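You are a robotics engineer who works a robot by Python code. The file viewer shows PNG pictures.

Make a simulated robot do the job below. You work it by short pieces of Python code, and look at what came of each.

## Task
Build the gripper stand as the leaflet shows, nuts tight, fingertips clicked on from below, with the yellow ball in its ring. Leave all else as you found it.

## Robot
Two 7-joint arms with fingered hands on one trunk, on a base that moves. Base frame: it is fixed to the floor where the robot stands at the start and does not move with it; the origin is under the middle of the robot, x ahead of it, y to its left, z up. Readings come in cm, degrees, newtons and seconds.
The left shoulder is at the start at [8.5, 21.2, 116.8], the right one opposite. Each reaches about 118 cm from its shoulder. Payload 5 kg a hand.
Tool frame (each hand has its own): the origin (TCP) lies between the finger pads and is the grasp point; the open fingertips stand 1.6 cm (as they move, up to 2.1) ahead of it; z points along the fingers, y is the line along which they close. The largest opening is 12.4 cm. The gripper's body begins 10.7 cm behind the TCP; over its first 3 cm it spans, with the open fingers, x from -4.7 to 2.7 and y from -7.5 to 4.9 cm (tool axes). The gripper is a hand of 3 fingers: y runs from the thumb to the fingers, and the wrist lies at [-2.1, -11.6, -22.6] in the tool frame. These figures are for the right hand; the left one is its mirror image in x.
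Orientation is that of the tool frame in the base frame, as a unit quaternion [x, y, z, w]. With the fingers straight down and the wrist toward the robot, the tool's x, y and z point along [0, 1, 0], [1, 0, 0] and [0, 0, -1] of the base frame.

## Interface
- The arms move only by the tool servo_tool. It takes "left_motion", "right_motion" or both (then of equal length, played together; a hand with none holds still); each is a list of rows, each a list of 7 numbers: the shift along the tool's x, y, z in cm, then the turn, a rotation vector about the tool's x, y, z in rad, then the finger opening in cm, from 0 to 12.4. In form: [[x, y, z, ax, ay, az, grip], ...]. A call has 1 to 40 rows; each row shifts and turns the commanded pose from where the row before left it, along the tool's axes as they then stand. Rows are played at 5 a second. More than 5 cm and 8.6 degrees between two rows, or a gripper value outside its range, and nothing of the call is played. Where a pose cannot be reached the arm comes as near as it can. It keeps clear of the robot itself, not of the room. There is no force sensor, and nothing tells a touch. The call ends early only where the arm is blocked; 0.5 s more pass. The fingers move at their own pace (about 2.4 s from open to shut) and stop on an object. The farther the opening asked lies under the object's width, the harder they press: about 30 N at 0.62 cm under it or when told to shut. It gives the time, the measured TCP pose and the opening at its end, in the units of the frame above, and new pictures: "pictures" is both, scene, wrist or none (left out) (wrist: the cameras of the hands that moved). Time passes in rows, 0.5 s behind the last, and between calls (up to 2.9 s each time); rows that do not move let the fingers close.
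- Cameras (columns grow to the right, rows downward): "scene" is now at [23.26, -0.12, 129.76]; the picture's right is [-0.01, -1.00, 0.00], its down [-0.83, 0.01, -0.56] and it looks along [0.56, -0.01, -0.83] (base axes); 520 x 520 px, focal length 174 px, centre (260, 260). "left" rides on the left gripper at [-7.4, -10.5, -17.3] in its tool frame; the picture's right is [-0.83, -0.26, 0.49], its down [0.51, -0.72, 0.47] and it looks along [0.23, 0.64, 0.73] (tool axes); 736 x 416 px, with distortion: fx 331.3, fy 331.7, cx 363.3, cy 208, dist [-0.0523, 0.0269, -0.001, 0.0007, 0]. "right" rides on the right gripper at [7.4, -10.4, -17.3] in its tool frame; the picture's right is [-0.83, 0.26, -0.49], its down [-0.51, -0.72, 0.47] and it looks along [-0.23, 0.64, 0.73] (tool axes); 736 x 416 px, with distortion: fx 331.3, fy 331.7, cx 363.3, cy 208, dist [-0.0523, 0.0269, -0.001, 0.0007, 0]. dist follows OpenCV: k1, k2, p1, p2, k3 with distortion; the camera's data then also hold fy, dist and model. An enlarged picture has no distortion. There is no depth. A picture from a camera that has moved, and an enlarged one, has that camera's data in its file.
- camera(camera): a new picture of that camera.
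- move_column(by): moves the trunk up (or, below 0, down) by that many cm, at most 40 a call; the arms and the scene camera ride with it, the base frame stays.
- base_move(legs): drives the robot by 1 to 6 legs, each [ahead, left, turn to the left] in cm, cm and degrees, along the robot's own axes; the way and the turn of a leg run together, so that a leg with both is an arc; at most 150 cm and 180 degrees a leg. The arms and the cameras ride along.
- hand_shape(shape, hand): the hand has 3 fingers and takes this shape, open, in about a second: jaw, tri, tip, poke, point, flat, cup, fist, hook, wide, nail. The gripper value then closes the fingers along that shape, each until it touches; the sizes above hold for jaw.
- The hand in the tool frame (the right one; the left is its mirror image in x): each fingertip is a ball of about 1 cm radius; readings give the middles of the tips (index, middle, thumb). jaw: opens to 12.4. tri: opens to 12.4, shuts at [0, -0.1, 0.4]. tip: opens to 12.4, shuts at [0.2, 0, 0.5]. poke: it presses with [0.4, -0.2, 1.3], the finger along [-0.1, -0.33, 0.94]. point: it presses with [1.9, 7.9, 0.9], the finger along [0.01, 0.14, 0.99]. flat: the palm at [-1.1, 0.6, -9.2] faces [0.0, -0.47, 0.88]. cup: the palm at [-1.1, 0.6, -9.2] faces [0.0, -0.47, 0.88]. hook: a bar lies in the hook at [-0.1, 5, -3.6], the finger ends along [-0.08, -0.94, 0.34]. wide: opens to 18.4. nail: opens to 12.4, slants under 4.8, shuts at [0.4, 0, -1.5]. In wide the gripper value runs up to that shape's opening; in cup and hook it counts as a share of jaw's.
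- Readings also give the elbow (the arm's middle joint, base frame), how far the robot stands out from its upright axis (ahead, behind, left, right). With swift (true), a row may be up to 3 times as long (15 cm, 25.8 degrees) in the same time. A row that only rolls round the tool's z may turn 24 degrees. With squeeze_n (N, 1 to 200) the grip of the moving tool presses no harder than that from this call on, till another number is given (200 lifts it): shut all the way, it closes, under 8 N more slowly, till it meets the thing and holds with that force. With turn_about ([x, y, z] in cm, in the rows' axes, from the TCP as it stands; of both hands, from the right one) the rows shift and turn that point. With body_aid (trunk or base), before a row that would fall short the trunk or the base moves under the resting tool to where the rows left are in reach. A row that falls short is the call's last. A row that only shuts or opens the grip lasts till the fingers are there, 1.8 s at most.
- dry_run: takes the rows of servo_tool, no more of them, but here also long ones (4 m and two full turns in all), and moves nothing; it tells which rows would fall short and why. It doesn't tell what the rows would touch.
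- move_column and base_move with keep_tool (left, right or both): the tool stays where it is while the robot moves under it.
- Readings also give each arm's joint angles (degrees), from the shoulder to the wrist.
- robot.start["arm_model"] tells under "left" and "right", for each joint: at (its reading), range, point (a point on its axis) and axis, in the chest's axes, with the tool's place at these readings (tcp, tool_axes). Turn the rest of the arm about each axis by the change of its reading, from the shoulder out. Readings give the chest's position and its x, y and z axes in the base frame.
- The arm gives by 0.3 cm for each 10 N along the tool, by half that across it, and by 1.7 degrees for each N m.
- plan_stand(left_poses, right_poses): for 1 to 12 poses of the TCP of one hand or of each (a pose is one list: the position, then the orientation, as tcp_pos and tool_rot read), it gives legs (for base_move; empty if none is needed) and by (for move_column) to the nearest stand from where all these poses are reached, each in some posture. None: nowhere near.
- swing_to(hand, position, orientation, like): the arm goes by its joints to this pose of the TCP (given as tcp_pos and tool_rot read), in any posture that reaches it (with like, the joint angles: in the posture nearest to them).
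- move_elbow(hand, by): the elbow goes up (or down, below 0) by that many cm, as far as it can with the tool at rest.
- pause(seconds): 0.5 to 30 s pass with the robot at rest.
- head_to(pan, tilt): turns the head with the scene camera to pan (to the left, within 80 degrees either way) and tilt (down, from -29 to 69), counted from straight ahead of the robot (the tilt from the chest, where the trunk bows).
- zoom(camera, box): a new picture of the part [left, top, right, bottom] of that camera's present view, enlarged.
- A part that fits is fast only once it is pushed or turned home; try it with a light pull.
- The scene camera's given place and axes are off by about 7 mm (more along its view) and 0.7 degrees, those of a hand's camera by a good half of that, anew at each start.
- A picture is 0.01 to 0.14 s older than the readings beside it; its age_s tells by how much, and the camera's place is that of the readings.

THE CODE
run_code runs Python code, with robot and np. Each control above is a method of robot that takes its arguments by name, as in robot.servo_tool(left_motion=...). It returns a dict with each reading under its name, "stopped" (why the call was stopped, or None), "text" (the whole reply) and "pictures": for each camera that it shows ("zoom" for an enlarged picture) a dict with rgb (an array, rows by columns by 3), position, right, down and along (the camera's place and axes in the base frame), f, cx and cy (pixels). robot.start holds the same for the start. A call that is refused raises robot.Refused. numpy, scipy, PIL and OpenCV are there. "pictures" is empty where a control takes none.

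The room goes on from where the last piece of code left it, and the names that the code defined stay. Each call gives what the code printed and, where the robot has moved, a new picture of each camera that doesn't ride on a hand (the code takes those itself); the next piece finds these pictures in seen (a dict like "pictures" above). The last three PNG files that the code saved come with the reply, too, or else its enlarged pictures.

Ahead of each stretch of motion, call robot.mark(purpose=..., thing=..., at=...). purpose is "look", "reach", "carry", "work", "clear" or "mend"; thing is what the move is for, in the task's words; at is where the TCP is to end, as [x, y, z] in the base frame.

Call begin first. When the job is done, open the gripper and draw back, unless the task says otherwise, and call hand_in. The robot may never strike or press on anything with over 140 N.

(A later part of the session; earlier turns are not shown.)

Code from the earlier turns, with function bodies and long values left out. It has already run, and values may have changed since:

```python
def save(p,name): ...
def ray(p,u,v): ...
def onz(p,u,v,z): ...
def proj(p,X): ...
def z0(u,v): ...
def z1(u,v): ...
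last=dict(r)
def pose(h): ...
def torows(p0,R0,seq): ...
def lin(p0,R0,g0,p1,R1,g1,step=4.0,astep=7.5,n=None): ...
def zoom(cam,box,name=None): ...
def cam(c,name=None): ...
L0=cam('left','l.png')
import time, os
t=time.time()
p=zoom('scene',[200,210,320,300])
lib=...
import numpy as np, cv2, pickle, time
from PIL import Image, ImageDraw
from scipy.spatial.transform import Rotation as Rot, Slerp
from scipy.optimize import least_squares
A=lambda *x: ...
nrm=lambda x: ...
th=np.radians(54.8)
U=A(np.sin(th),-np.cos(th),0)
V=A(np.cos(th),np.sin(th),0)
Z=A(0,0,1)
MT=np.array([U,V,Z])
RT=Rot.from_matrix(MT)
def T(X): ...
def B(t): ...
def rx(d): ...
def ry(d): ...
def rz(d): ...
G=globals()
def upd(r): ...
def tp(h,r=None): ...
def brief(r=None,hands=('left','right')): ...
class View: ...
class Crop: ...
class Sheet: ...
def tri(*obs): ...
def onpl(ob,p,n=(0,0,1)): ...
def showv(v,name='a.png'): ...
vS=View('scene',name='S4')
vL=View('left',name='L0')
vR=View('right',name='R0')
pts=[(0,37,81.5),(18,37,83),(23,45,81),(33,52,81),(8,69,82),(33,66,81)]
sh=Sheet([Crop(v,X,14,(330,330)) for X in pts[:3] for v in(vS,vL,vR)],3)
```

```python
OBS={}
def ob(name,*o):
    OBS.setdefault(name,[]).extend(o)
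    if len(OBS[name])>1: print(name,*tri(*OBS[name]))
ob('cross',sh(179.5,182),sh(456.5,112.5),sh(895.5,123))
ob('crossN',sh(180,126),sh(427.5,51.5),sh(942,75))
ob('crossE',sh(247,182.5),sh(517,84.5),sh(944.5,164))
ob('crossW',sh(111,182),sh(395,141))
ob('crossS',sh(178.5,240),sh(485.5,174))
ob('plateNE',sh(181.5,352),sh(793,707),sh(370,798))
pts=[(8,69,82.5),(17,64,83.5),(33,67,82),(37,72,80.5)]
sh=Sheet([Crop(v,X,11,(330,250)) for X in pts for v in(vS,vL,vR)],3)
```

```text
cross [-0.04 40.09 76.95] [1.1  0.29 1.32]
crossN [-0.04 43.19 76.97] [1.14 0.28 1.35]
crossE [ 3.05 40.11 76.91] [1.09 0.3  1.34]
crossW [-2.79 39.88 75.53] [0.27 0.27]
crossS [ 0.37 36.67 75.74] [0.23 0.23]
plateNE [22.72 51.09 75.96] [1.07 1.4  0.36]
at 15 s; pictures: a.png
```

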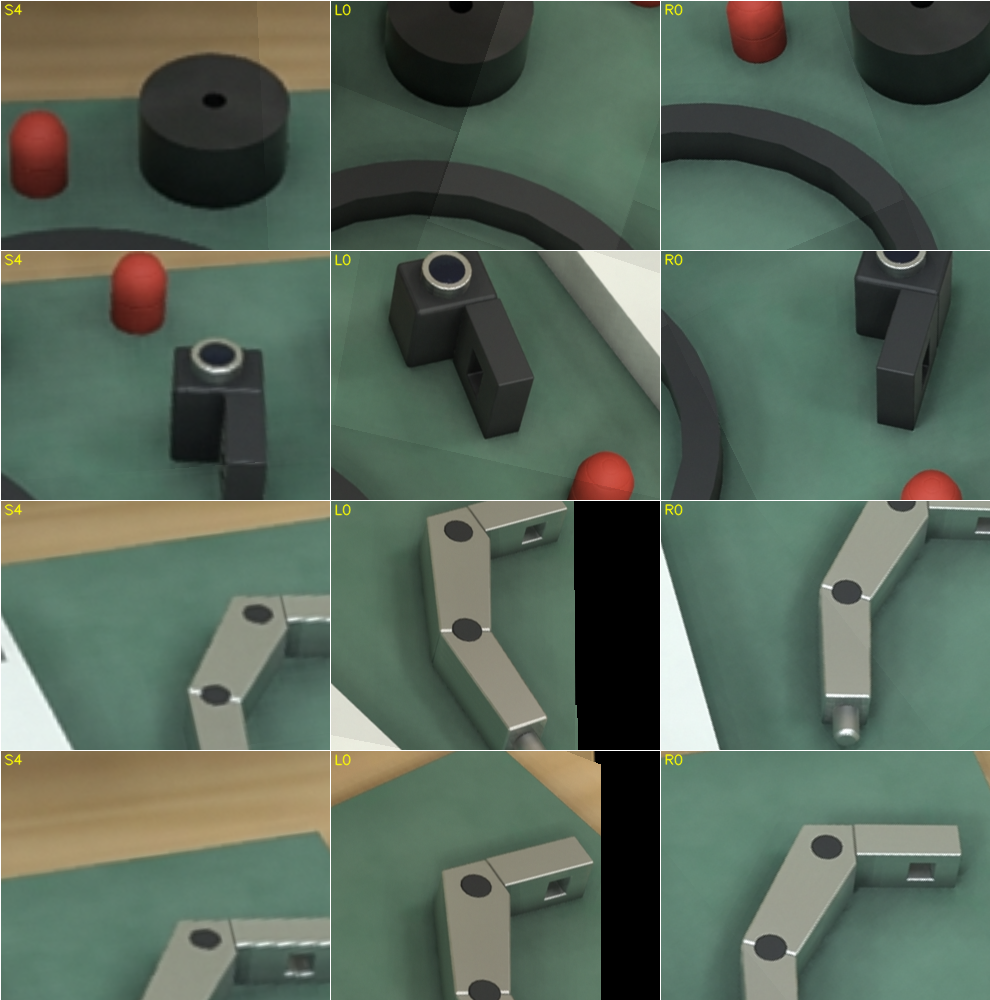

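```python
ob('spacerhole',sh(214,100.5))
ob('lens',sh(217,354.5),sh(447,271.5))
ob('F3a',sh(258,614),sh(458,531),sh(826,847))
ob('F3b',sh(216,695),sh(467,630),sh(847,592))
ob('matNE',sh(318,831))
pts=[(9.7,73.5,78),(42,80,75.3),(-6,56,76),(5,66,115)]
pts[3]=(-8,55,88)
sh=Sheet([Crop(v,X,w,(330,250)) for X,w in zip(pts,(11,14,14,12)) for v in(vS,vL,vR)],3)
```

```text
lens [21.06 72.72 76.43] [0.08 0.08]
F3a [39.14 74.72 76.55] [1.33 0.28 1.57]
F3b [36.03 70.72 76.52] [1.28 0.31 1.54]
at 15 s; pictures: a.png
```

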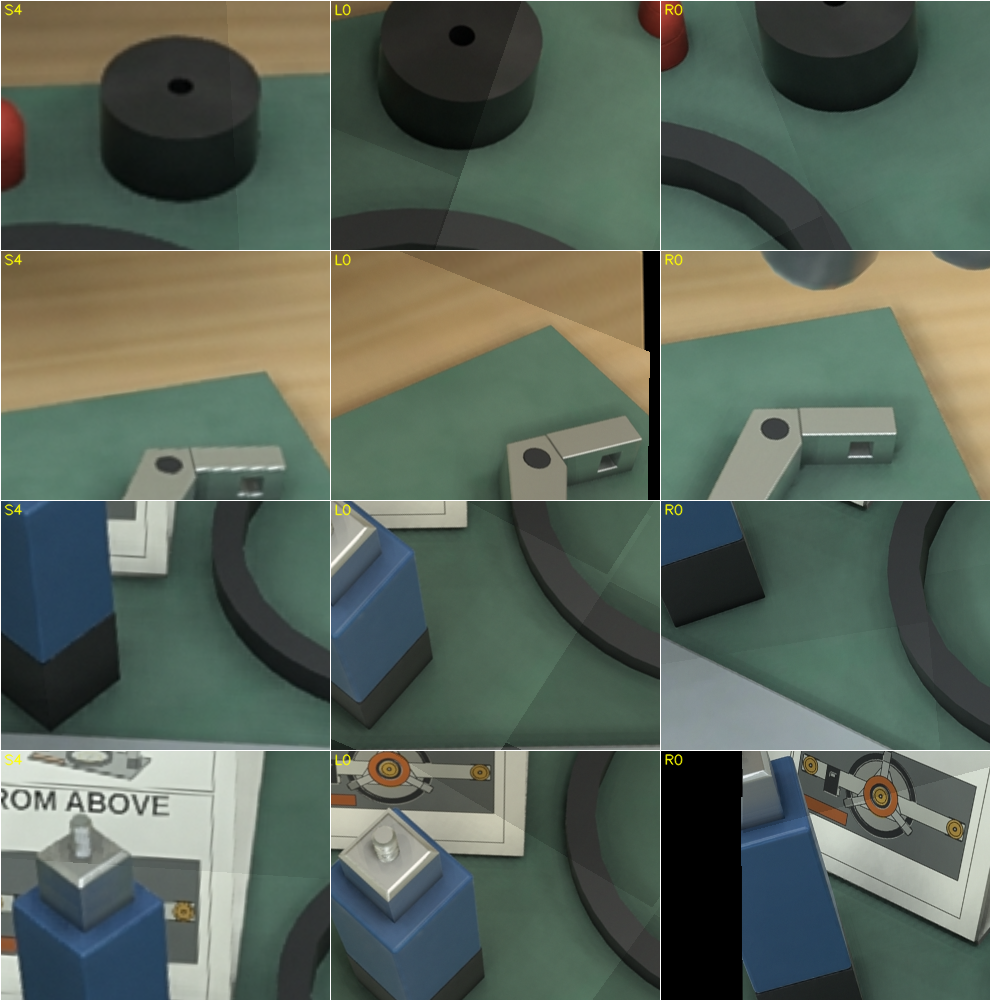

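```python
ob('spacerhole',sh(461.5,35.5))
ob('matNE',sh(551,325),sh(890,307))
ob('leafnutR',sh(184,912),sh(480.5,773),sh(955,829))
ob('leafnutC',sh(389,769),sh(880.5,796))
ob('BRfront',sh(51,729),sh(369,729),sh(676,627))
ob('BRright',sh(119,678),sh(432,658),sh(765,596))
lib2=r'''
G.setdefault('OBS',{});G.setdefault('LM',{})
def ob(name,*o):
    OBS.setdefault(name,[]).extend(o)
    if len(OBS[name])>1: print(name,*tri(*OBS[name]))
from scipy.sparse import lil_matrix
SIGC={'scene':A(.6,.6,.9,.6,.6,.6),'left':A(.35,.35,.5,.35,.35,.35),'right':A(.35,.35,.5,.35,.35,.35)}
SIGV={'scene':A(.05,.05,.05,.08,.08,.08),'left':A(.04,.04,.04,.08,.08,.08),'right':A(.04,.04,.04,.08,.08,.08)}
def BA(extra=None,verbose=True):
    names=[n for n in OBS if len(OBS[n])>1];vs=sorted({v.name for n in names for v,_ in OBS[n]});cams=['scene','left','right']
    x0=np.concatenate([np.concatenate([CAL[c] for c in cams]),np.concatenate([VIEWS[v].d for v in vs]),np.concatenate([LM[n] if n in LM else tri(*OBS[n])[0] for n in names])])
    byv={v:[(i,o) for i,n in enumerate(names) for w,o in OBS[n] if w.name==v] for v in vs}
    def res(x,rep=False):
        C=x[:18].reshape(3,6);D=x[18:18+6*len(vs)].reshape(-1,6);P=x[18+6*len(vs):].reshape(-1,3);r=[]
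        for i,c in enumerate(cams): r.append(C[i]/SIGC[c])
        for j,v in enumerate(vs):
            w=VIEWS[v];r.append(D[j]/(SIGV[w.cam]*getattr(w,'loose',1)))
            o,R=w.pose(C[cams.index(w.cam)],D[j]);c=R.inv().apply(P[[i for i,_ in byv[v]]]-o)
            e=(c[:,:2]/c[:,2:]-np.array([o for _,o in byv[v]]));sg=(0.0009 if w.cam=='scene' else 0.0006)*(1 if w.tiles else 2.5)
            r.append(e.ravel()/sg)
            if rep:
                for (i,_),ee,cc in zip(byv[v],e,c):
                    if np.linalg.norm(ee)>3.5*sg: print('  big',v,names[i],(ee*cc[2]).round(2))
        if extra: r.append(extra(dict(zip(names,P))))
        return np.concatenate(r)
    s=least_squares(res,x0,loss='soft_l1',f_scale=2.5,x_scale='jac',max_nfev=60);x=s.x;res(x,True)
    for i,c in enumerate(cams): CAL[c]=x[6*i:6*i+6].copy()
    for j,v in enumerate(vs): VIEWS[v].d=x[18+6*j:24+6*j].copy()
    for i,n in enumerate(names): LM[n]=x[18+6*len(vs)+3*i:][:3].copy()
    sd=np.sqrt(np.diag(np.linalg.pinv(s.jac.T@s.jac)))
    print('cost',round(s.cost,1),'n',len(s.fun)-len(x))
    for i,c in enumerate(cams): print(c,CAL[c],'+-',sd[6*i:6*i+6])
    if verbose:
        for j,v in enumerate(vs): print(' ',v,VIEWS[v].d)
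        for i,n in enumerate(names): print(' ',n,LM[n],sd[18+6*len(vs)+3*i:][:3])
'''
open('lib2.py','w').write(lib2);exec(lib2)
def flat(P):
    return A([P[n][2]-P['cross'][2] for n in('crossN','crossE','crossW','crossS')]+[P['F3a'][2]-P['F3b'][2],P['matNE'][2]-P['BRfront'][2],P['matNE'][2]-P['BRright'][2]])/0.03
BA(flat)
```

```text
spacerhole [10.98 80.39 73.79] [0.02 0.02]
matNE [46.77 82.02 74.6 ] [1.39 0.29 1.62]
leafnutR [-9.01 62.96 79.85] [1.4  0.22 1.41]
leafnutC [-12.87  62.52  81.82] [0.57 0.57]
BRfront [-11.16  51.93  75.33] [1.26 0.28 1.33]
BRright [-8.58 55.04 75.19] [1.3  0.25 1.41]
cost 6.1 n 42
scene [-0.25 -0.8  -0.25  0.52 -0.45 -0.16] +- [0.36 0.48 0.57 0.29 0.25 0.23]
left [-0.09 -0.13  0.12  0.14 -0.17 -0.02] +- [0.31 0.27 0.37 0.24 0.26 0.2 ]
right [-0.11  0.45 -0.04 -0.28 -0.25 -0.07] +- [0.29 0.32 0.35 0.26 0.22 0.23]
  L0 [-0.   -0.    0.    0.01 -0.01 -0.  ]
  R0 [-0.    0.01 -0.   -0.01 -0.01 -0.  ]
  S4 [-0.   -0.   -0.    0.01 -0.01 -0.  ]
  cross [-0.26 40.18 78.15] [0.3  0.41 0.93]
  crossN [-0.27 43.23 78.15] [0.3  0.43 0.93]
  crossE [ 2.79 40.19 78.15] [0.29 0.41 0.93]
  crossW [-3.31 40.18 78.15] [0.31 0.41 0.93]
  crossS [-0.24 37.11 78.15] [0.3  0.39 0.93]
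  plateNE [22.01 50.87 77.53] [0.41 0.52 0.95]
  spacerhole [ 9.33 77.15 79.01] [0.37 0.93 1.04]
  lens [19.04 70.7  80.59] [0.43 0.79 0.95]
  F3a [37.98 73.97 78.14] [0.65 0.84 0.96]
  F3b [34.94 70.03 78.14] [0.6  0.78 0.96]
  matNE [45.39 81.07 76.28] [0.78 0.98 1.  ]
  leafnutR [-9.26 62.85 80.76] [0.38 0.66 0.94]
  leafnutC [-13.29  62.87  80.71] [0.42 0.66 0.95]
  BRfront [-11.36  51.89  76.28] [0.39 0.53 1.  ]
  BRright [-8.77 54.94 76.28] [0.37 0.56 1.  ]
at 15 s; pictures: none, as the robot has not moved
```

```python
sh=Sheet([Crop(vS,(-38,42,84),40,(990,900))],1)
```

```text
at 15 s; pictures: a.png
```

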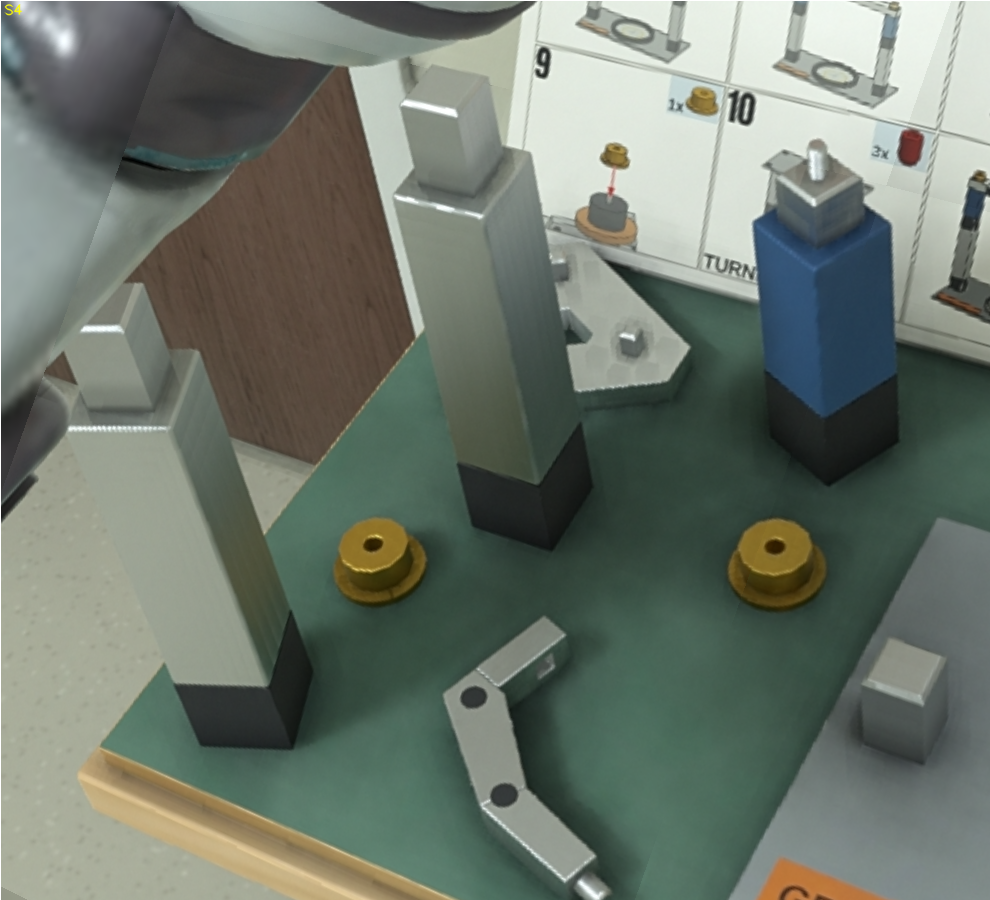

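```python
lib3=r'''
def boxE(c,s):
    c=A(c);h=A(s)/2;E=[]
    for a in range(3):
        b,d=[i for i in range(3) if i!=a]
        for sb in(-1,1):
            for sd in(-1,1):
                p=np.zeros((2,3));p[:,b]=sb*h[b];p[:,d]=sd*h[d];p[:,a]=[-h[a],h[a]];E.append(c+p)
    return E
def rectE(w,d,z,c=(0,0)): return [A([[c[0]+a*w/2,c[1]+b*d/2,z] for a,b in[(-1,-1),(1,-1),(1,1),(-1,1),(-1,-1)]])]
def circE(r,z,c=(0,0),n=48):
    t=np.linspace(0,2*np.pi,n+1);return [np.stack([c[0]+r*np.cos(t),c[1]+r*np.sin(t),z+0*t],1)]
def xf(E,p,R): return [R.apply(e)+p for e in E]
def pfit(f,x0,obs,prior=None,quiet=False):
    # f(x)-> list of 3D points matching obs ; prior(x)-> residuals in sigma
    def res(x):
        P=f(x);r=[]
        for (v,n),X in zip(obs,P):
            o,_=v.pose();r.append((v.norm(A(X))[0]-n)*np.linalg.norm(A(X)-o)/0.04)
        if prior: r.append(np.array(prior(x),float))
        return np.concatenate(r)
    s=least_squares(res,np.array(x0,float),loss='soft_l1',f_scale=2)
    sd=np.sqrt(np.diag(np.linalg.pinv(s.jac.T@s.jac)))
    if not quiet: print('x',s.x,'\n sd',sd,'\n err',np.linalg.norm(s.fun[:2*len(obs)].reshape(-1,2),axis=1)*0.04)
    return s.x
'''
open('lib3.py','w').write(lib3);exec(lib3)
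ZM=76.28
def postpts(x,keys):
    u,v,a,w,H,hb,wp,hp=x
    out=[]
    for k,sx,sy in keys:
        z,ww={'b':(0,w),'m':(hb,w),'t':(H,w),'pb':(H,wp),'pt':(H+hp,wp)}[k]
        out.append(rz(a).apply([sx*ww/2,sy*ww/2,z])+[u,v,ZM])
    return out
P1=[(('b',-1,-1),(201,745)),(('b',1,-1),(294,749)),(('b',1,1),(313,673)),(('m',-1,-1),(174,685)),(('m',1,-1),(270,687)),(('m',1,1),(291,609)),(('t',-1,-1),(67,428)),(('t',1,-1),(172,429)),(('t',1,1),(198,349)),(('pb',-1,-1),(87,409)),(('pb',1,-1),(156,411)),(('pt',1,1),(142,281)),(('pt',1,-1),(123,328))]
P2=[(('b',-1,-1),(473,526)),(('b',1,-1),(552,549)),(('b',1,1),(593,486)),(('m',-1,-1),(457,464)),(('m',1,-1),(538,485)),(('m',1,1),(582,422)),(('t',-1,-1),(394,195)),(('t',1,-1),(486,217)),(('t',1,1),(531,150)),(('pb',-1,-1),(417,183)),(('pb',1,-1),(476,198)),(('pt',1,1),(489,72)),(('pt',1,-1),(458,115)),(('pt',-1,-1),(399,102))]
P3=[(('b',-1,-1),(771,435)),(('b',1,-1),(828,485)),(('b',1,1),(899,441)),(('m',-1,-1),(765,371)),(('m',1,-1),(824,418)),(('m',1,1),(897,374)),(('t',-1,-1),(753,221)),(('t',1,-1),(815,266)),(('t',1,1),(892,222)),(('pb',-1,-1),(779,218)),(('pb',1,-1),(818,247)),(('pt',1,1),(864,178)),(('pt',1,-1),(816,204)),(('pt',-1,-1),(776,177))]
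XP=[pfit(lambda x:postpts(x,[k for k,_ in P]),[-40,35,20,3.5,15,3,2,3],[sh(*q) for _,q in P]) for P in(P1,P2,P3)]
for n,q,z in [('nutA',(373,545),2),('nutB',(775,547),2),('F1a',(474,697),1.8),('F1b',(504,795),1.8),('pegL',(906,667),4),('hubpeg',(631,332),2.5)]: print(n,onpl(sh(*q),ZM+z))
sh2=Sheet([Crop(vS,(0,40,77.5),52,(990,440)),Crop(vS,(22,65,77.5),52,(990,440))],1,'b.png')
```

```text
x [-44.62  31.16  21.36   3.93  19.27   4.27   2.34   4.05] 
 sd [0.02 0.02 0.29 0.02 0.04 0.05 0.03 0.04] 
 err [0.05 0.08 0.05 0.06 0.04 0.03 0.11 0.02 0.08 0.32 0.03 0.04 0.06]
x [-39.42  45.43   2.6    3.93  19.23   4.14   2.47   4.02] 
 sd [0.02 0.02 0.36 0.02 0.03 0.05 0.03 0.04] 
 err [0.03 0.04 0.09 0.06 0.09 0.11 0.08 0.11 0.05 0.16 0.04 0.07 0.05 0.03]
x [-28.88  54.1  -26.19   3.92  12.85   4.17   2.4    2.22] 
 sd [0.02 0.03 0.36 0.02 0.04 0.05 0.03 0.04] 
 err [0.02 0.01 0.07 0.07 0.05 0.04 0.13 0.05 0.06 0.05 0.06 0.03 0.07 0.04]
nutA [-43.59  39.41  78.28]
nutB [-27.79  45.95  78.28]
F1a [-35.59  34.37  78.08]
F1b [-32.16  30.82  78.08]
pegL [-19.94  41.04  80.28]
hubpeg [-38.97  54.58  78.78]
at 15 s; pictures: b.png
```

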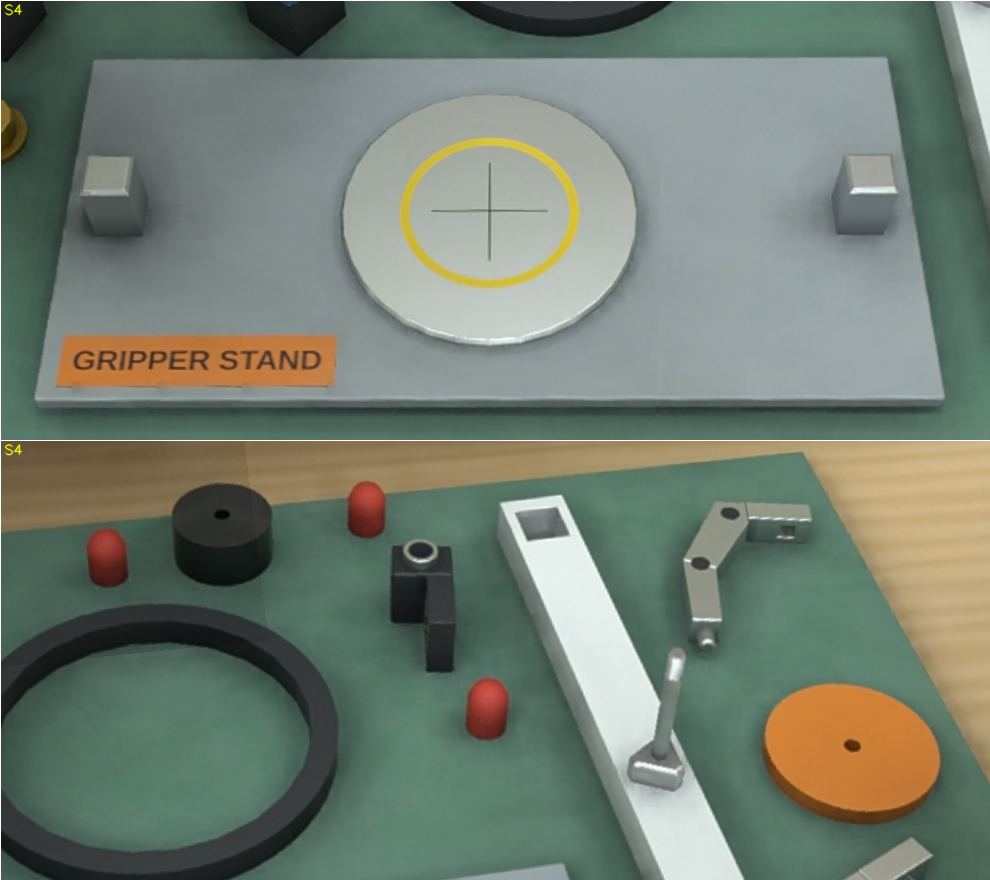

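```python
ob('plateNW',sh2(94,60));ob('plateSW',sh2(35,401));ob('plateSE',sh2(944,399))
for n in('plateNW','plateSW','plateSE'): print(n,onpl(OBS[n][0],77.53))
for n,q,z in [('tipA',(107,545),2.3),('tipB',(367,497),2.3),('tipC',(488,695),2.3),('disc',(852,746),1),('beamNW',(498,502),2),('beamNE',(562,495),2),('ringN',(165,604),1.5),('ringNi',(165,619),1.5),('ringE',(339,733),1.5),('ringEi',(310,733),1.5)]: print(n,onpl(sh2(*q),ZM+z))
vS.cover([220,115,380,165],6)
sh=Sheet([Crop(v,X,30,(330,250)) for X in [(-2,72,113),(25,72,113),(5,60,77),(30,35,77)] for v in(vS,vL,vR)],3)
```

```text
plateNW [-22.56  50.59  77.53]
plateSW [-22.47  29.39  77.53]
plateSE [22.01 29.64 77.53]
tipA [ 2.98 76.03 78.58]
tipB [17.6  77.97 78.58]
tipC [20.72 61.49 78.58]
disc [38.74 56.06 77.28]
beamNW [24.94 76.79 78.28]
beamNE [28.73 76.86 78.28]
ringN [ 5.56 71.73 77.78]
ringNi [ 5.43 70.56 77.78]
ringE [12.96 60.87 77.78]
ringEi [11.54 61.11 77.78]
at 15 s; pictures: a.png
```

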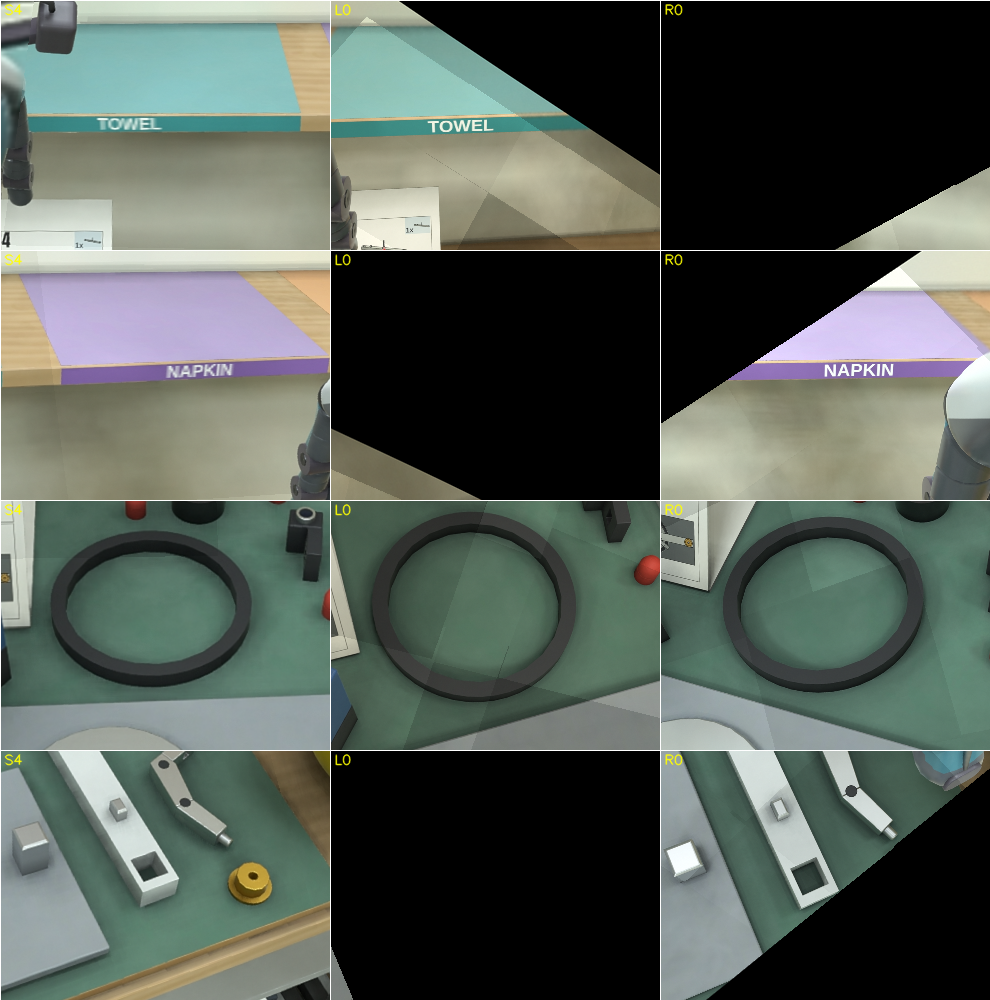

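```python
print(tri(sh(129,124),sh(460.5,126.5)),tri(sh(199.5,370.5),sh(858.5,370)))
lib4=r'''
AM=robot.start['arm_model']
def chest(r=None):
    r=r or G['last']; return T(r['chest position']),Rot.from_matrix(MT@np.array(r['chest axes']).T)
def rodr(a,t):
    K=np.array([[0,-a[2],a[1]],[a[2],0,-a[0]],[-a[1],a[0],0]]);return np.eye(3)+np.sin(t)*K+(1-np.cos(t))*K@K
_AM={h:(np.array(m['at']),np.array(m['point']),np.array([nrm(a) for a in m['axis']]),np.array(m['tcp']),Rot.from_matrix(np.array(m['tool_axes']).T).as_matrix(),np.array(m['range'])) for h,m in AM.items()}
def fk(h,q,ch=None):
    at,P,Ax,tcp,TA,_=_AM[h];cp,cR=ch or chest();M=cR.as_matrix();t=cp.copy();pts=[];ax=[]
    for i in range(7):
        pts.append(M@P[i]+t);ax.append(M@Ax[i])
        Q=rodr(Ax[i],np.radians(q[i]-at[i]));t=t+M@(P[i]-Q@P[i]);M=M@Q
    return M@tcp+t,M@TA,np.array(pts),np.array(ax)
def ik(h,p,R,q0,ch=None,it=60,elb=None):
    rng=_AM[h][5];q=np.array(q0,float);Rm=R.as_matrix();ch=ch or chest();mid=rng.mean(1);half=(rng[:,1]-rng[:,0])/2
    for k in range(it):
        x,M,P,Ax=fk(h,q,ch);e=np.r_[p-x,20*Rot.from_matrix(Rm@M.T).as_rotvec()]
        J=np.vstack([np.cross(Ax,x-P).T,20*Ax.T])
        s=(q-mid)/half
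        W=np.diag(1/(1+30*np.clip(np.abs(s)-0.9,0,1)*10*(np.sign(s)==np.sign(J.T@e))))
        Ji=W@J.T@np.linalg.inv(J@W@J.T+0.5*np.eye(6))
        g=-0.15*s**7
        if elb is not None: g=g+0.0004*np.r_[np.cross(Ax[:3],P[3]-P[:3])@(elb-P[3]),0,0,0,0]
        dq=Ji@e+(np.eye(7)-np.linalg.pinv(J)@J)@g*(k<it-4)
        dq*=min(1,0.3/(np.abs(dq).max()+1e-9));q=np.clip(q+np.degrees(dq),rng[:,0],rng[:,1])
    x,M,P,Ax=fk(h,q,ch)
    return q,np.linalg.norm(p-x)+np.degrees(Rot.from_matrix(Rm@M.T).magnitude())/3,P
def down(yaw=0,pitch=0,roll=0):
    # z down, y = heading yaw (0: away from robot); pitch>0 tips the fingers toward +y ; roll turns about tool y
    return rz(yaw)*Rot.from_matrix(np.diag([-1.,1,-1]))*rx(-pitch)*ry(roll)
def RYZ(y,z):
    z=nrm(z);y=nrm(A(y)-z*(A(y)@z));return Rot.from_matrix(np.array([np.cross(y,z),y,z]).T)
def path(W,v=3.6,w=7.0,blend=4.0,acc=0.34):
    # W: list of (p,R,g) or (p,R,g,speed share); smooth rows through rounded corners
    n=len(W);P=[A(x[0]) for x in W];Rs=[x[1] for x in W];Gs=[x[2] for x in W];F=[x[3] if len(x)>3 else 1 for x in W]
    L=[max(np.linalg.norm(P[i+1]-P[i])/v,np.degrees((Rs[i].inv()*Rs[i+1]).magnitude())/w,1e-3) for i in range(n-1)]
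    def mix(a,b,t): return (a[0]+(b[0]-a[0])*t,a[1]*Rot.from_rotvec((a[1].inv()*b[1]).as_rotvec()*t),a[2]+(b[2]-a[2])*t)
    N=[(P[i],Rs[i],Gs[i]) for i in range(n)];D=[N[0]];Fd=[F[1]]
    fr=[min(0.45,blend/v/l) for l in L]
    for i in range(n-1):
        a=fr[i] if i>0 else 0;b=1-fr[i] if i<n-2 else 1
        for t in np.linspace(a,b,25)[1:]: D.append(mix(N[i],N[i+1],t));Fd.append(F[i+1])
        if i<n-2:
            s=mix(N[i],N[i+1],b);e=mix(N[i+1],N[i+2],fr[i+1])
            for t in np.linspace(0,1,15)[1:]: D.append(mix(mix(s,N[i+1],t),mix(N[i+1],e,t),t));Fd.append(F[i+1]+(F[i+2]-F[i+1])*t)
    ds=np.array([max(np.linalg.norm(b[0]-a[0])/v,np.degrees((a[1].inv()*b[1]).magnitude())/w,1e-6) for a,b in zip(D,D[1:])])
    sp=np.array(Fd,float);sp[0]=sp[-1]=0.12*min(1,sp[-1]*2)
    for i in range(len(ds)): sp[i+1]=min(sp[i+1],np.sqrt(sp[i]**2+2*acc*ds[i]))
    for i in range(len(ds))[::-1]: sp[i]=min(sp[i],np.sqrt(sp[i+1]**2+2*acc*ds[i]))
    t=np.r_[0,np.cumsum(ds/((sp[1:]+sp[:-1])/2))];m=max(1,int(np.ceil(t[-1]-0.05)));out=[]
    for k in range(1,m+1):
        tt=min(t[-1]*k/m,t[-1]);i=min(np.searchsorted(t,tt,'right')-1,len(ds)-1);out.append(mix(D[i],D[i+1],(tt-t[i])/(t[i+1]-t[i])))
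    return out
G.setdefault('CMD',{});G.setdefault('GRIP',{'left':12.4,'right':12.4})
def cur(h):
    p,R=CMD[h] if h in CMD else tp(h);return (p,R,GRIP[h])
def rows(p,R,seq):
    out=[]
    for q,Rq,g in seq:
        out.append([float(x) for x in[*R.inv().apply(q-p),*(R.inv()*Rq).as_rotvec(),g]]);p,R=q,Rq
    return out
def plan(h,*W,**k): return path([cur(h)]+list(W),**k)
def hold(h,n=1,g=None,at=None):
    c=at or cur(h);return [(c[0],c[1],c[2] if g is None else g)]*n
def dry(h,seq):
    p,R,_=cur(h)
    if len(seq)>40: seq=[seq[int(round(i))] for i in np.linspace(0,len(seq)-1,40)]
    r=robot.dry_run(**{h+'_motion':rows(p,R,seq)});print(h,len(seq),'rows:',r['text'][:700]);return r
def mark(purpose,thing,p): robot.mark(purpose=purpose,thing=thing,at=[round(float(x),1) for x in B(p)])
def run(left=None,right=None,show=True,**k):
    S={h:list(s) for h,s in(('left',left),('right',right)) if s};n=max(len(s) for s in S.values())
    for s in S.values(): s+=[s[-1]]*(n-len(s))
    for i in range(0,n,40):
        a={h+'_motion':rows(*cur(h)[:2],s[i:i+40]) for h,s in S.items()}
        r=upd(robot.servo_tool(**a,**k))
        for h,s in S.items():
            e=s[min(i+40,n)-1];CMD[h]=(e[0],e[1]);GRIP[h]=e[2]
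        if r['stopped']:
            print('STOPPED',r['text'][:600])
            for h in S: CMD.pop(h)
            break
    if show:
        brief(hands=list(S))
        for h in S:
            if h in CMD: print('   err',h,err(h))
    return r
def err(h):
    p,R=tp(h);return (p-CMD[h][0]).round(2),np.degrees((R*CMD[h][1].inv()).as_rotvec()).round(2)
'''
open('lib4.py','w').write(lib4);exec(lib4)
brief()
for h in('left','right'):
    x,M,P,Ax=fk(h,last[h+'_joint angles']);print(x,M.round(3),P)
def tri_dry(h,p,R):
    q,e,P=ik(h,A(p),R,last[h+'_joint angles']);print(h,p,q.round(0),round(e,2),'elb',P[3].round(0),'wr',P[5].round(0))
for a in [('left',(-44.6,31.2,93),down(21)),('left',(19.5,40.3,98),down(0)),('left',(19.5,40.3,98),down(-90)),('left',(-20,40,98),down(0)),('right',(13,61,77),down(90)),('right',(3,51,77),down(0)),('right',(9,77,77),down(60)),('right',(0,40,122),down(0)),('right',(0,40,122),down(90)),('right',(0,40,122),down(180)),('right',(0,40,122),down(-45))]: tri_dry(*a)
```

```text
(array([ -5.18,  70.8 , 113.63]), array([0.01, 0.01])) (array([ 27.86,  70.88, 113.88]), array([0.05, 0.05]))
stopped: None | t 14.7 base [-12.74, -17.92, 53.8] trunk [-51.1, 5.2]
  left [-13.61  49.35 114.87] y [0.022, 1.0, -0.001] z [0.004, -0.001, -1.0] w 12.38 jaw elb [-42.  18. 108.] J [68, 29, -30, 115, 34, -109, 40]
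  right [ 28.96  41.39 113.37] y [0.02, 1.0, 0.003] z [0.003, 0.003, -1.0] w 12.36 jaw elb [ 51.   7. 104.] J [54, 39, -13, 125, 40, -109, 32]
[-13.5   49.23 114.92] [[-1.    0.02  0.  ]
 [ 0.02  1.   -0.  ]
 [-0.   -0.   -1.  ]] [[-12.56 -17.54 132.63]
 [-20.94 -17.37 132.64]
 [-27.79  -7.61 124.65]
 [-42.14  17.8  107.85]
 [-34.32  26.44 116.62]
 [-15.88  37.7  137.47]
 [-15.81  41.01 133.07]]
[ 28.9   41.25 113.53] [[-1.    0.02  0.  ]
 [ 0.02  1.    0.  ]
 [-0.    0.   -1.  ]] [[ 13.03 -18.06 132.62]
 [ 21.4  -18.23 132.62]
 [ 30.5  -11.76 123.61]
 [ 51.16   6.46 104.23]
 [ 45.67  15.98 113.81]
 [ 30.76  29.56 136.05]
 [ 30.84  32.89 131.66]]
left (-44.6, 31.2, 93) [  3.  57.   8. 129.  31. -80.  50.] 0.0 elb [-61. -19. 107.] wr [-42.  20. 116.]
left (19.5, 40.3, 98) [  82.   12.  -79.  106.   30. -100.   83.] 0.0 elb [-26.  26. 113.] wr [ 17.  29. 121.]
left (19.5, 40.3, 98) [ 75.  16. -61.  95.  72. -74. -23.] 0.0 elb [-30.  23. 108.] wr [  8.  42. 121.]
left (-20, 40, 98) [ 47.  47. -34. 127.  32. -90.  49.] 0.0 elb [-54.   3. 105.] wr [-22.  28. 121.]
right (13, 61, 77) [ 71.  16. -44.  44.  80. -77. -82.] 0.0 elb [ 33.  20. 106.] wr [ 25.  63. 100.]
right (3, 51, 77) [ 46.  17. -44.  93.   7. -75.  43.] 0.0 elb [33.  6. 93.] wr [  5.  39. 100.]
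right (9, 77, 77) [ 86.  -3. -39.   2.  75. -55. -76.] 6.54 elb [ 18.  27. 117.] wr [18. 68. 99.]
right (0, 40, 122) [122.  34. -90. 121.  67. -88.  86.] 0.0 elb [ 46.  22. 143.] wr [  2.  28. 145.]
right (0, 40, 122) [ 94.  33. -57. 104.  99. -83. -22.] 0.0 elb [ 46.  22. 125.] wr [ 12.  42. 145.]
right (0, 40, 122) [ 154.   -7. -147.   78.  164.  -96.  172.] 18.31 elb [ 14.  17. 165.] wr [-10.  50. 147.]
right (0, 40, 122) [ 140.   19. -110.  112.   87.  -96.  130.] 0.0 elb [ 35.  21. 156.] wr [ -7.  30. 145.]
at 15 s; pictures: none, as the robot has not moved
```

```python
sl=plan('left',((-38,33,112),down(16),10),((-44.6,31.2,104),down(21.3),9))
sr=plan('right',((14,55.5,96),down(52),7),((11.1,57.35,87),down(60),6))
dry('left',sl);dry('right',sr)
```

```text
left 14 rows: every row is in reach
left fingertips at the last pose, as now bent (base frame): [[-15.8, 57.8, 103.6], [-18.2, 58.5, 103.6], [-20.1, 44.1, 103.8]]
right 13 rows: every row is in reach
right fingertips at the last pose, as now bent (base frame): [[38.2, 46.5, 86.6], [40.4, 47.6, 86.5], [45.0, 33.9, 86.8]]
at 15 s; pictures: scene
```

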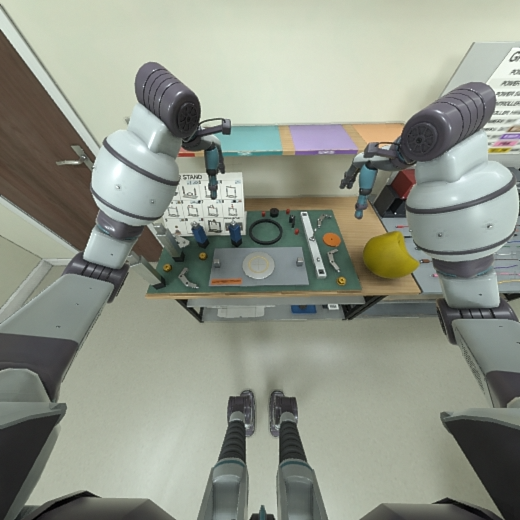

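```python
mark('reach','lower post and ring',sl[-1][0])
run(left=sl,right=sr)
vL1=View('left',name='L1');vR1=View('right',name='R1');vS5=View('scene',name='S5')
Image.fromarray(np.vstack([vL1.p['rgb'],vR1.p['rgb']])).save('a.png')
```

```text
stopped: None | t 17.9 base [-12.75, -17.92, 53.9] trunk [-51.1, 5.2]
  left [-44.52  31.04 104.2 ] y [-0.363, 0.932, -0.001] z [-0.005, -0.003, -1.0] w 9.08 jaw elb [-68. -14. 139.] J [25, 99, -22, 134, 49, -62, 79]
  right [10.94 57.32 87.03] y [-0.865, 0.501, 0.002] z [-0.0, 0.003, -1.0] w 5.98 jaw elb [ 40.  14. 101.] J [60, 24, -36, 80, 61, -72, -34]
   err left (array([ 0.08, -0.16,  0.2 ]), array([-0.16,  0.3 ,  0.01]))
   err right (array([-0.16, -0.03,  0.03]), array([ 0.16,  0.01, -0.09]))
at 18 s; pictures: scene, a.png
```

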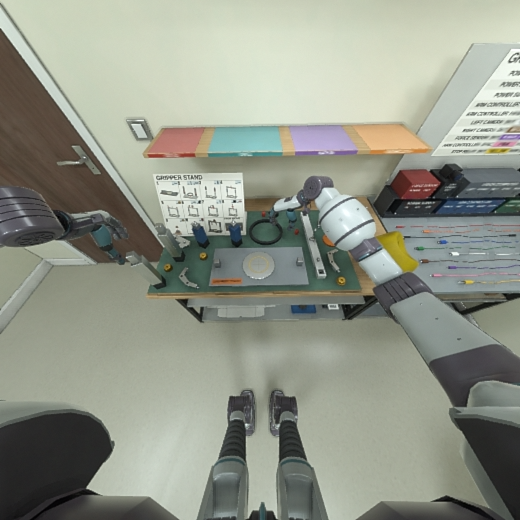

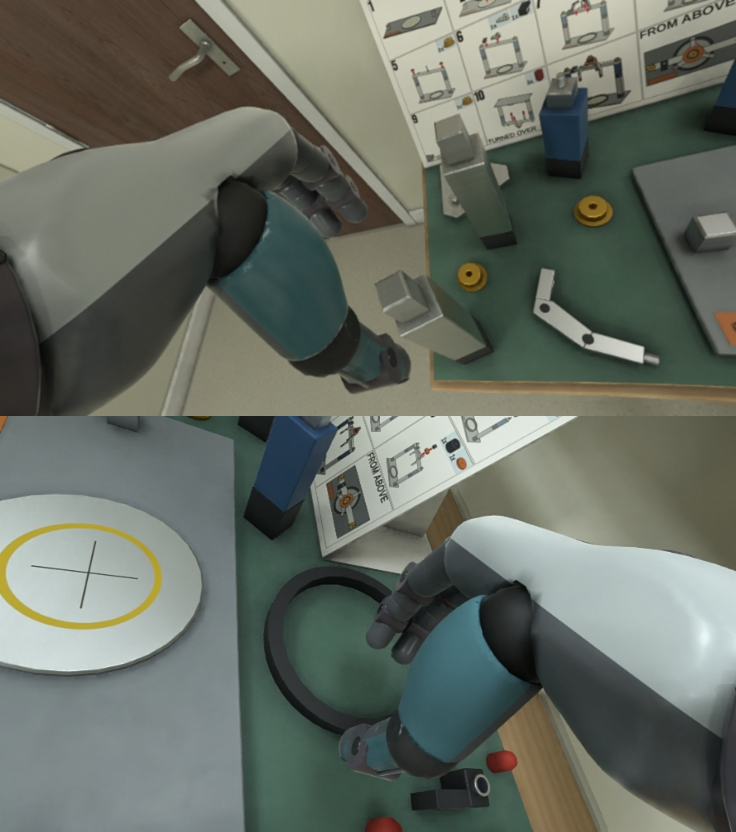

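```python
vL1.cover([340,0,736,416],4);vR1.cover([0,0,540,416],3.5);vS5.cover([125,165,285,305],6)
sh=Sheet([Crop(vL1,(-30,63,88),34,(990,620)),Crop(vS5,(-25,67,91),48,(990,620))],1)
```

```text
at 18 s; pictures: a.png
```

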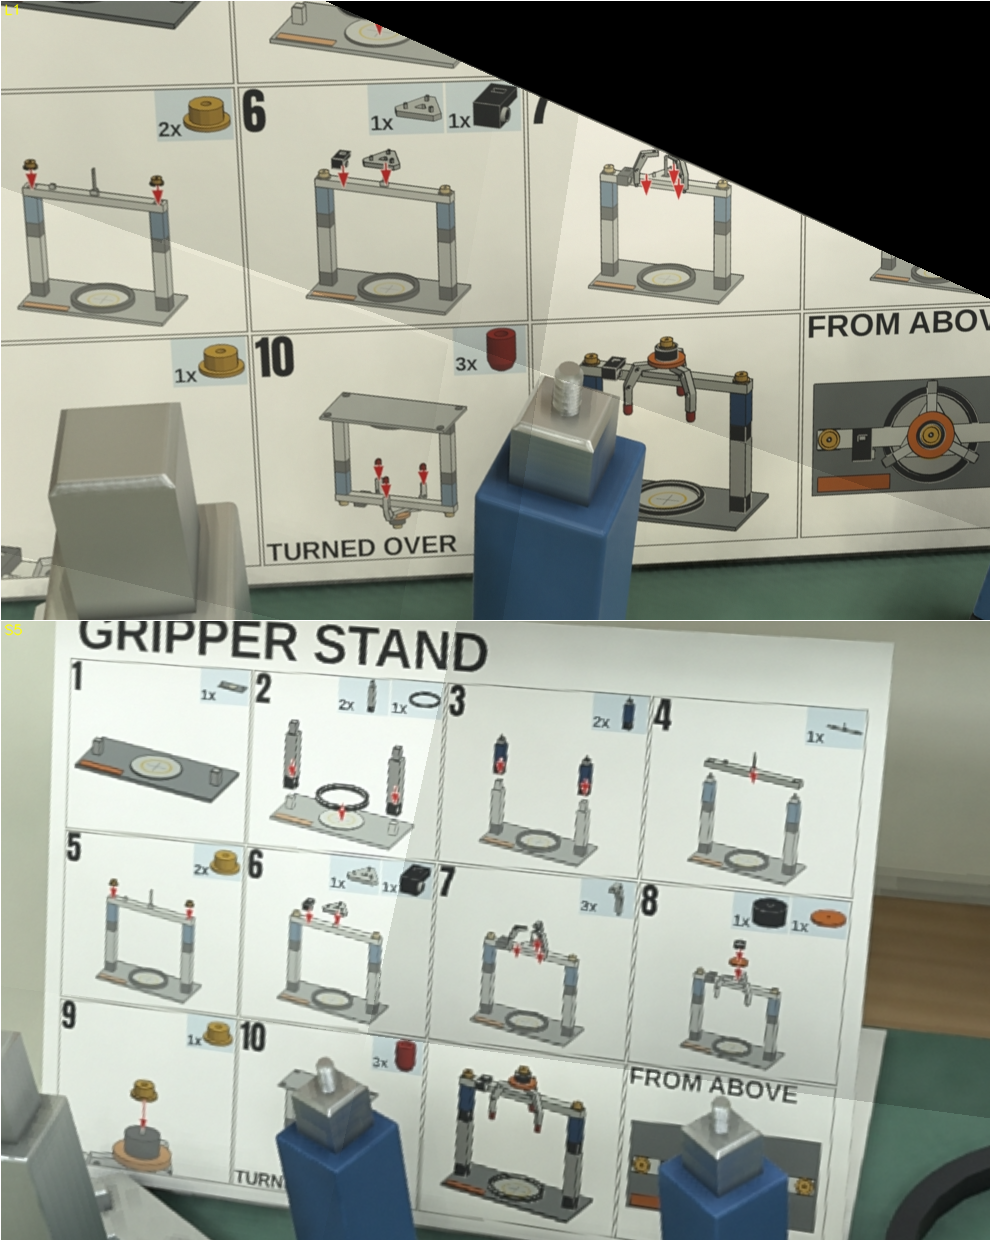

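```python
LM0={'nutA':(-43.59,39.41,78.28),'nutB':(-27.79,45.95,78.28),'F1a':(-35.59,34.37,78.08),'F1b':(-32.16,30.82,78.08),'plateNW':(-22.56,50.59,77.53),'plateSW':(-22.47,29.39,77.53),'matSW':(-47.5,26,76.28)}
cr=[Crop(v,X,7,(245,245)) for v in(vS,vL1) for X in LM0.values()]+[Crop(vL1,LM['leafnutC'],7,(245,245)),Crop(vL1,LM['BRfront'],7,(245,245))]
sh=Sheet(cr,4)
cr=[Crop(vR1,LM[n],9,(330,300)) for n in('cross','BRfront','leafnutR','leafnutC','lens')]+[Crop(vR1,LM0['plateNW'],9,(330,300))]
sh2=Sheet(cr,3,'b.png')
```

```text
at 18 s; pictures: a.png, b.png
```

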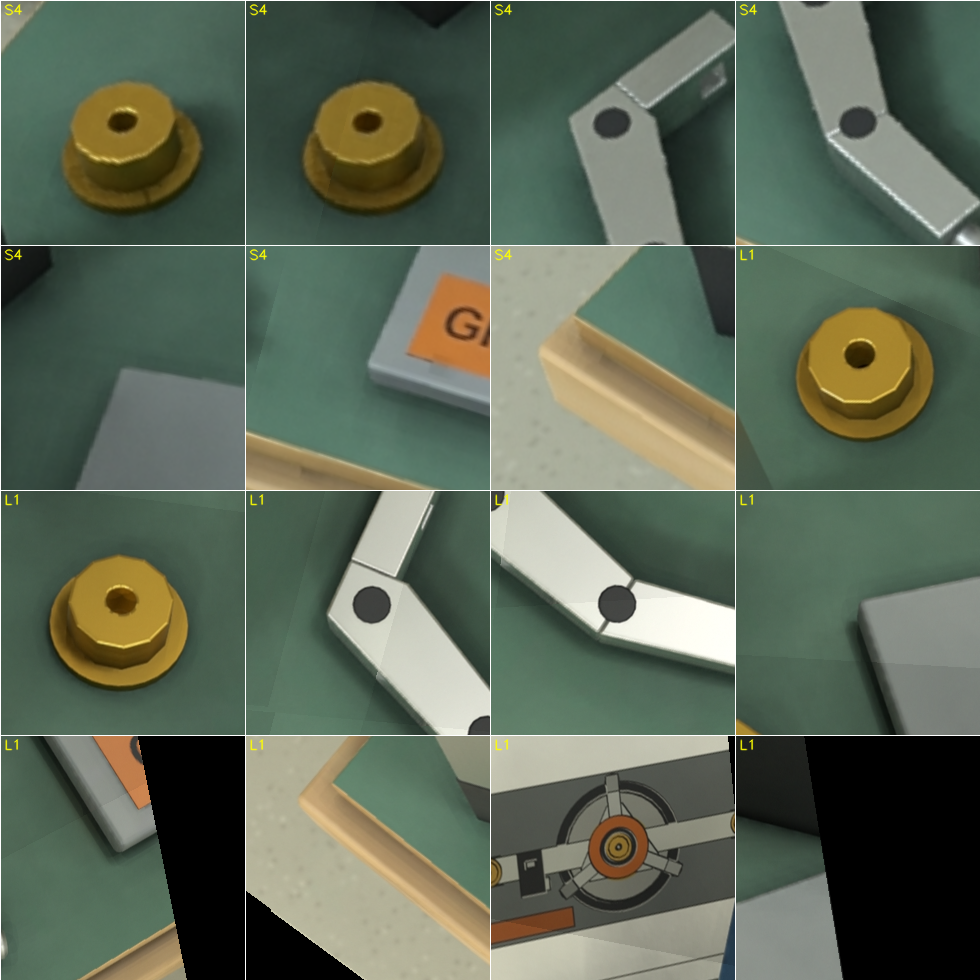

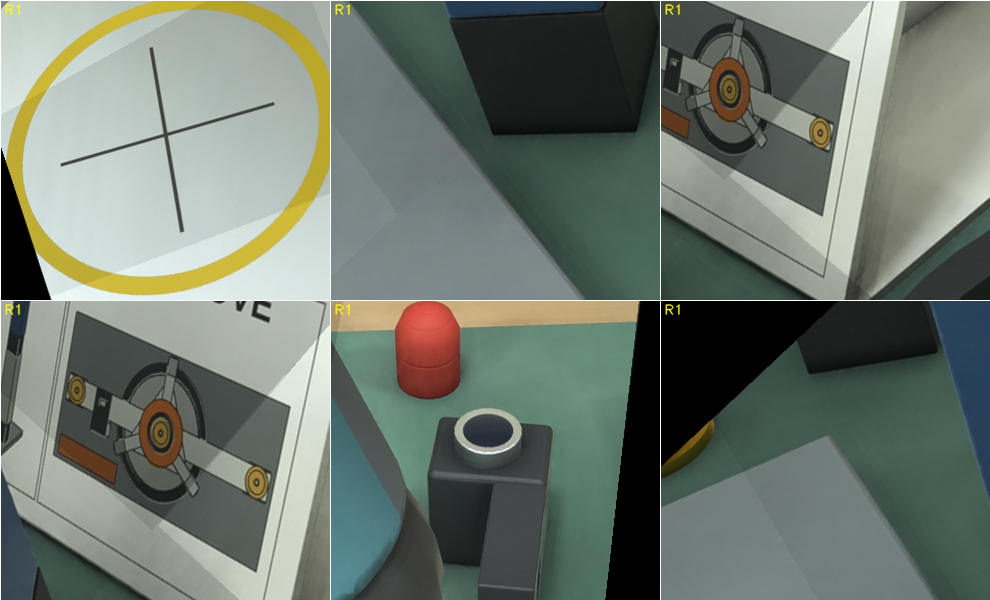

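```python
def obn(names,*o):
    for v,n in o:
        d=[np.linalg.norm(v.norm(LM[k])[0]-n) for k in names];ob(names[int(np.argmin(d))],(v,n))
CR=['cross','crossN','crossE','crossS','crossW']
ob('nutA',sh(122.5,121),sh(860,353.5));ob('nutB',sh(368,122),sh(121.5,599.5))
ob('F1a',sh(612,122.5),sh(371.5,605));ob('F1b',sh(857.5,122),sh(617,604.5))
OBS['plateNW']=[];ob('plateNW',sh(121,368),sh(861,603),sh2(827,436))
ob('matSW',sh(575,317),sh(332,783));ob('leafnutC',sh(618.5,847),sh2(160.5,433.5))
ob('labelSW',sh(406,355),sh(139,809))
obn(CR,sh2(166,134),sh2(151.5,47.5),sh2(274,103.5),sh2(61.5,165),sh2(182.5,232))
ob('BRfront',sh2(493,134));ob('BRright',sh2(637,131));ob('leafnutR',sh2(820.5,132.5));ob('lens',sh2(488,430))
def flat(P):
    return A([P[n][2]-P['cross'][2] for n in('crossN','crossE','crossW','crossS')]+[P['F3a'][2]-P['F3b'][2],P['F1a'][2]-P['F3b'][2],P['F1b'][2]-P['F3b'][2],P['matNE'][2]-P['BRfront'][2],P['matNE'][2]-P['BRright'][2],P['matNE'][2]-P['matSW'][2],P['nutA'][2]-P['nutB'][2],P['plateNE'][2]-P['plateNW'][2]])/0.03
BA(flat)
```

```text
nutA [-43.83  39.87  77.85] [0.15 0.15]
nutB [-27.8   46.24  78.19] [0.17 0.17]
F1a [-35.56  34.49  78.05] [0.13 0.13]
F1b [-32.08  30.92  78.13] [0.13 0.13]
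plateNW [-22.53  50.63  77.82] [0.23 0.09 0.18]
matSW [-50.02  27.02  75.71] [0.06 0.06]
leafnutC [-13.18  62.73  81.17] [0.08 0.2  0.05 0.18]
labelSW [-21.44  30.19  77.72] [0.17 0.17]
cross [-0.32 40.19 78.34] [0.14 0.04 0.14 0.3 ]
crossW [-3.4  40.19 78.37] [0.18 0.08 0.23]
crossN [-0.32 43.23 78.36] [0.14 0.03 0.13 0.28]
crossS [-0.35 37.14 78.37] [0.17 0.09 0.23]
crossE [ 2.72 40.2  78.31] [0.13 0.05 0.12 0.28]
BRfront [-11.31  51.85  76.63] [0.1  0.04 0.16 0.26]
BRright [-8.77 54.9  76.54] [0.14 0.05 0.13 0.28]
leafnutR [-9.21 62.71 81.12] [0.19 0.04 0.14 0.3 ]
lens [18.84 70.4  81.2 ] [0.25 0.11 0.3 ]
cost 13.7 n 78
scene [-0.12 -1.07 -0.17  0.6  -0.6  -0.04] +- [0.23 0.33 0.28 0.2  0.17 0.17]
left [-0.01 -0.05 -0.19  0.3  -0.32 -0.01] +- [0.2  0.19 0.27 0.18 0.2  0.15]
right [-0.36  0.53 -0.29  0.03 -0.2   0.14] +- [0.17 0.2  0.25 0.14 0.14 0.15]
  L0 [-0.01 -0.   -0.    0.02 -0.03  0.03]
  L1 [ 0.01 -0.   -0.   -0.    0.01 -0.03]
  R0 [-0.    0.   -0.01 -0.05  0.01 -0.02]
  R1 [-0.    0.01  0.    0.05 -0.02  0.02]
  S4 [-0.   -0.01 -0.    0.01 -0.01 -0.  ]
  cross [-0.35 40.08 78.97] [0.1  0.11 0.33]
  crossN [-0.35 43.09 78.97] [0.11 0.11 0.33]
  crossE [ 2.67 40.09 78.96] [0.1  0.11 0.33]
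  crossW [-3.35 40.08 78.96] [0.11 0.11 0.33]
  crossS [-0.32 37.07 78.96] [0.1  0.11 0.33]
  plateNE [21.66 50.62 78.36] [0.13 0.13 0.33]
  spacerhole [ 9.15 76.59 79.93] [0.2  0.29 0.44]
  lens [18.79 70.27 81.41] [0.17 0.18 0.35]
  F3a [37.46 73.44 79.  ] [0.21 0.19 0.34]
  F3b [34.45 69.55 79.  ] [0.19 0.18 0.34]
  matNE [44.77 80.46 77.18] [0.24 0.22 0.34]
  leafnutR [-9.22 62.48 81.65] [0.15 0.16 0.33]
  leafnutC [-13.19  62.49  81.6 ] [0.15 0.16 0.33]
  BRfront [-11.3   51.66  77.19] [0.13 0.14 0.34]
  BRright [-8.74 54.68 77.18] [0.13 0.14 0.34]
  plateNW [-22.43  50.42  78.36] [0.14 0.15 0.33]
  nutA [-43.45  39.58  78.95] [0.17 0.19 0.36]
  nutB [-27.71  46.04  78.94] [0.14 0.17 0.36]
  F1a [-35.36  34.33  79.  ] [0.14 0.15 0.34]
  F1b [-31.94  30.83  79.  ] [0.13 0.14 0.34]
  matSW [-49.41  26.89  77.18] [0.19 0.18 0.34]
  labelSW [-21.42  30.17  78.46] [0.12 0.12 0.35]
at 18 s; pictures: none, as the robot has not moved
```

```python
def tips(v,h):
    p,R=tp(h,v.read);return R.apply(np.array(v.read[h+'_fingertips']))+p
def sph(c,X,r=1.0,col=(255,0,0)):
    for x in np.atleast_2d(X):
        o,_=c.v.pose();a=nrm(x-o);e1=nrm(np.cross(a,[0.3,0.2,1]));e2=np.cross(a,e1);t=np.linspace(0,2*np.pi,40)[:,None]
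        c.lines([x+r*(np.cos(t)*e1+np.sin(t)*e2)],col)
    return c
cr=[]
for v,h in((vL1,'left'),(vR1,'right'),(vR,'right')):
    t=tips(v,h);cr+=[sph(Crop(v,t[:2].mean(0),7,(330,330),gamma=.6),t),sph(Crop(v,t[2],7,(330,330),gamma=.6),t)]
cr+=[sph(Crop(vS5,tips(vS5,'right').mean(0),12,(330,330),gamma=.6),tips(vS5,'right')),sph(Crop(vS5,tips(vS5,'left').mean(0),16,(330,330),gamma=.6),tips(vS5,'left'))]
sh=Sheet(cr,3);print(last['left_fingertips'],last['right_fingertips'])
```

```text
[[-0.7, 5.51, 0.51], [1.49, 5.46, 0.48], [-0.03, -5.56, 0.4]] [[0.84, 3.88, 0.49], [-1.53, 4.01, 0.51], [0.03, -4.1, 0.29]]
at 18 s; pictures: a.png
```

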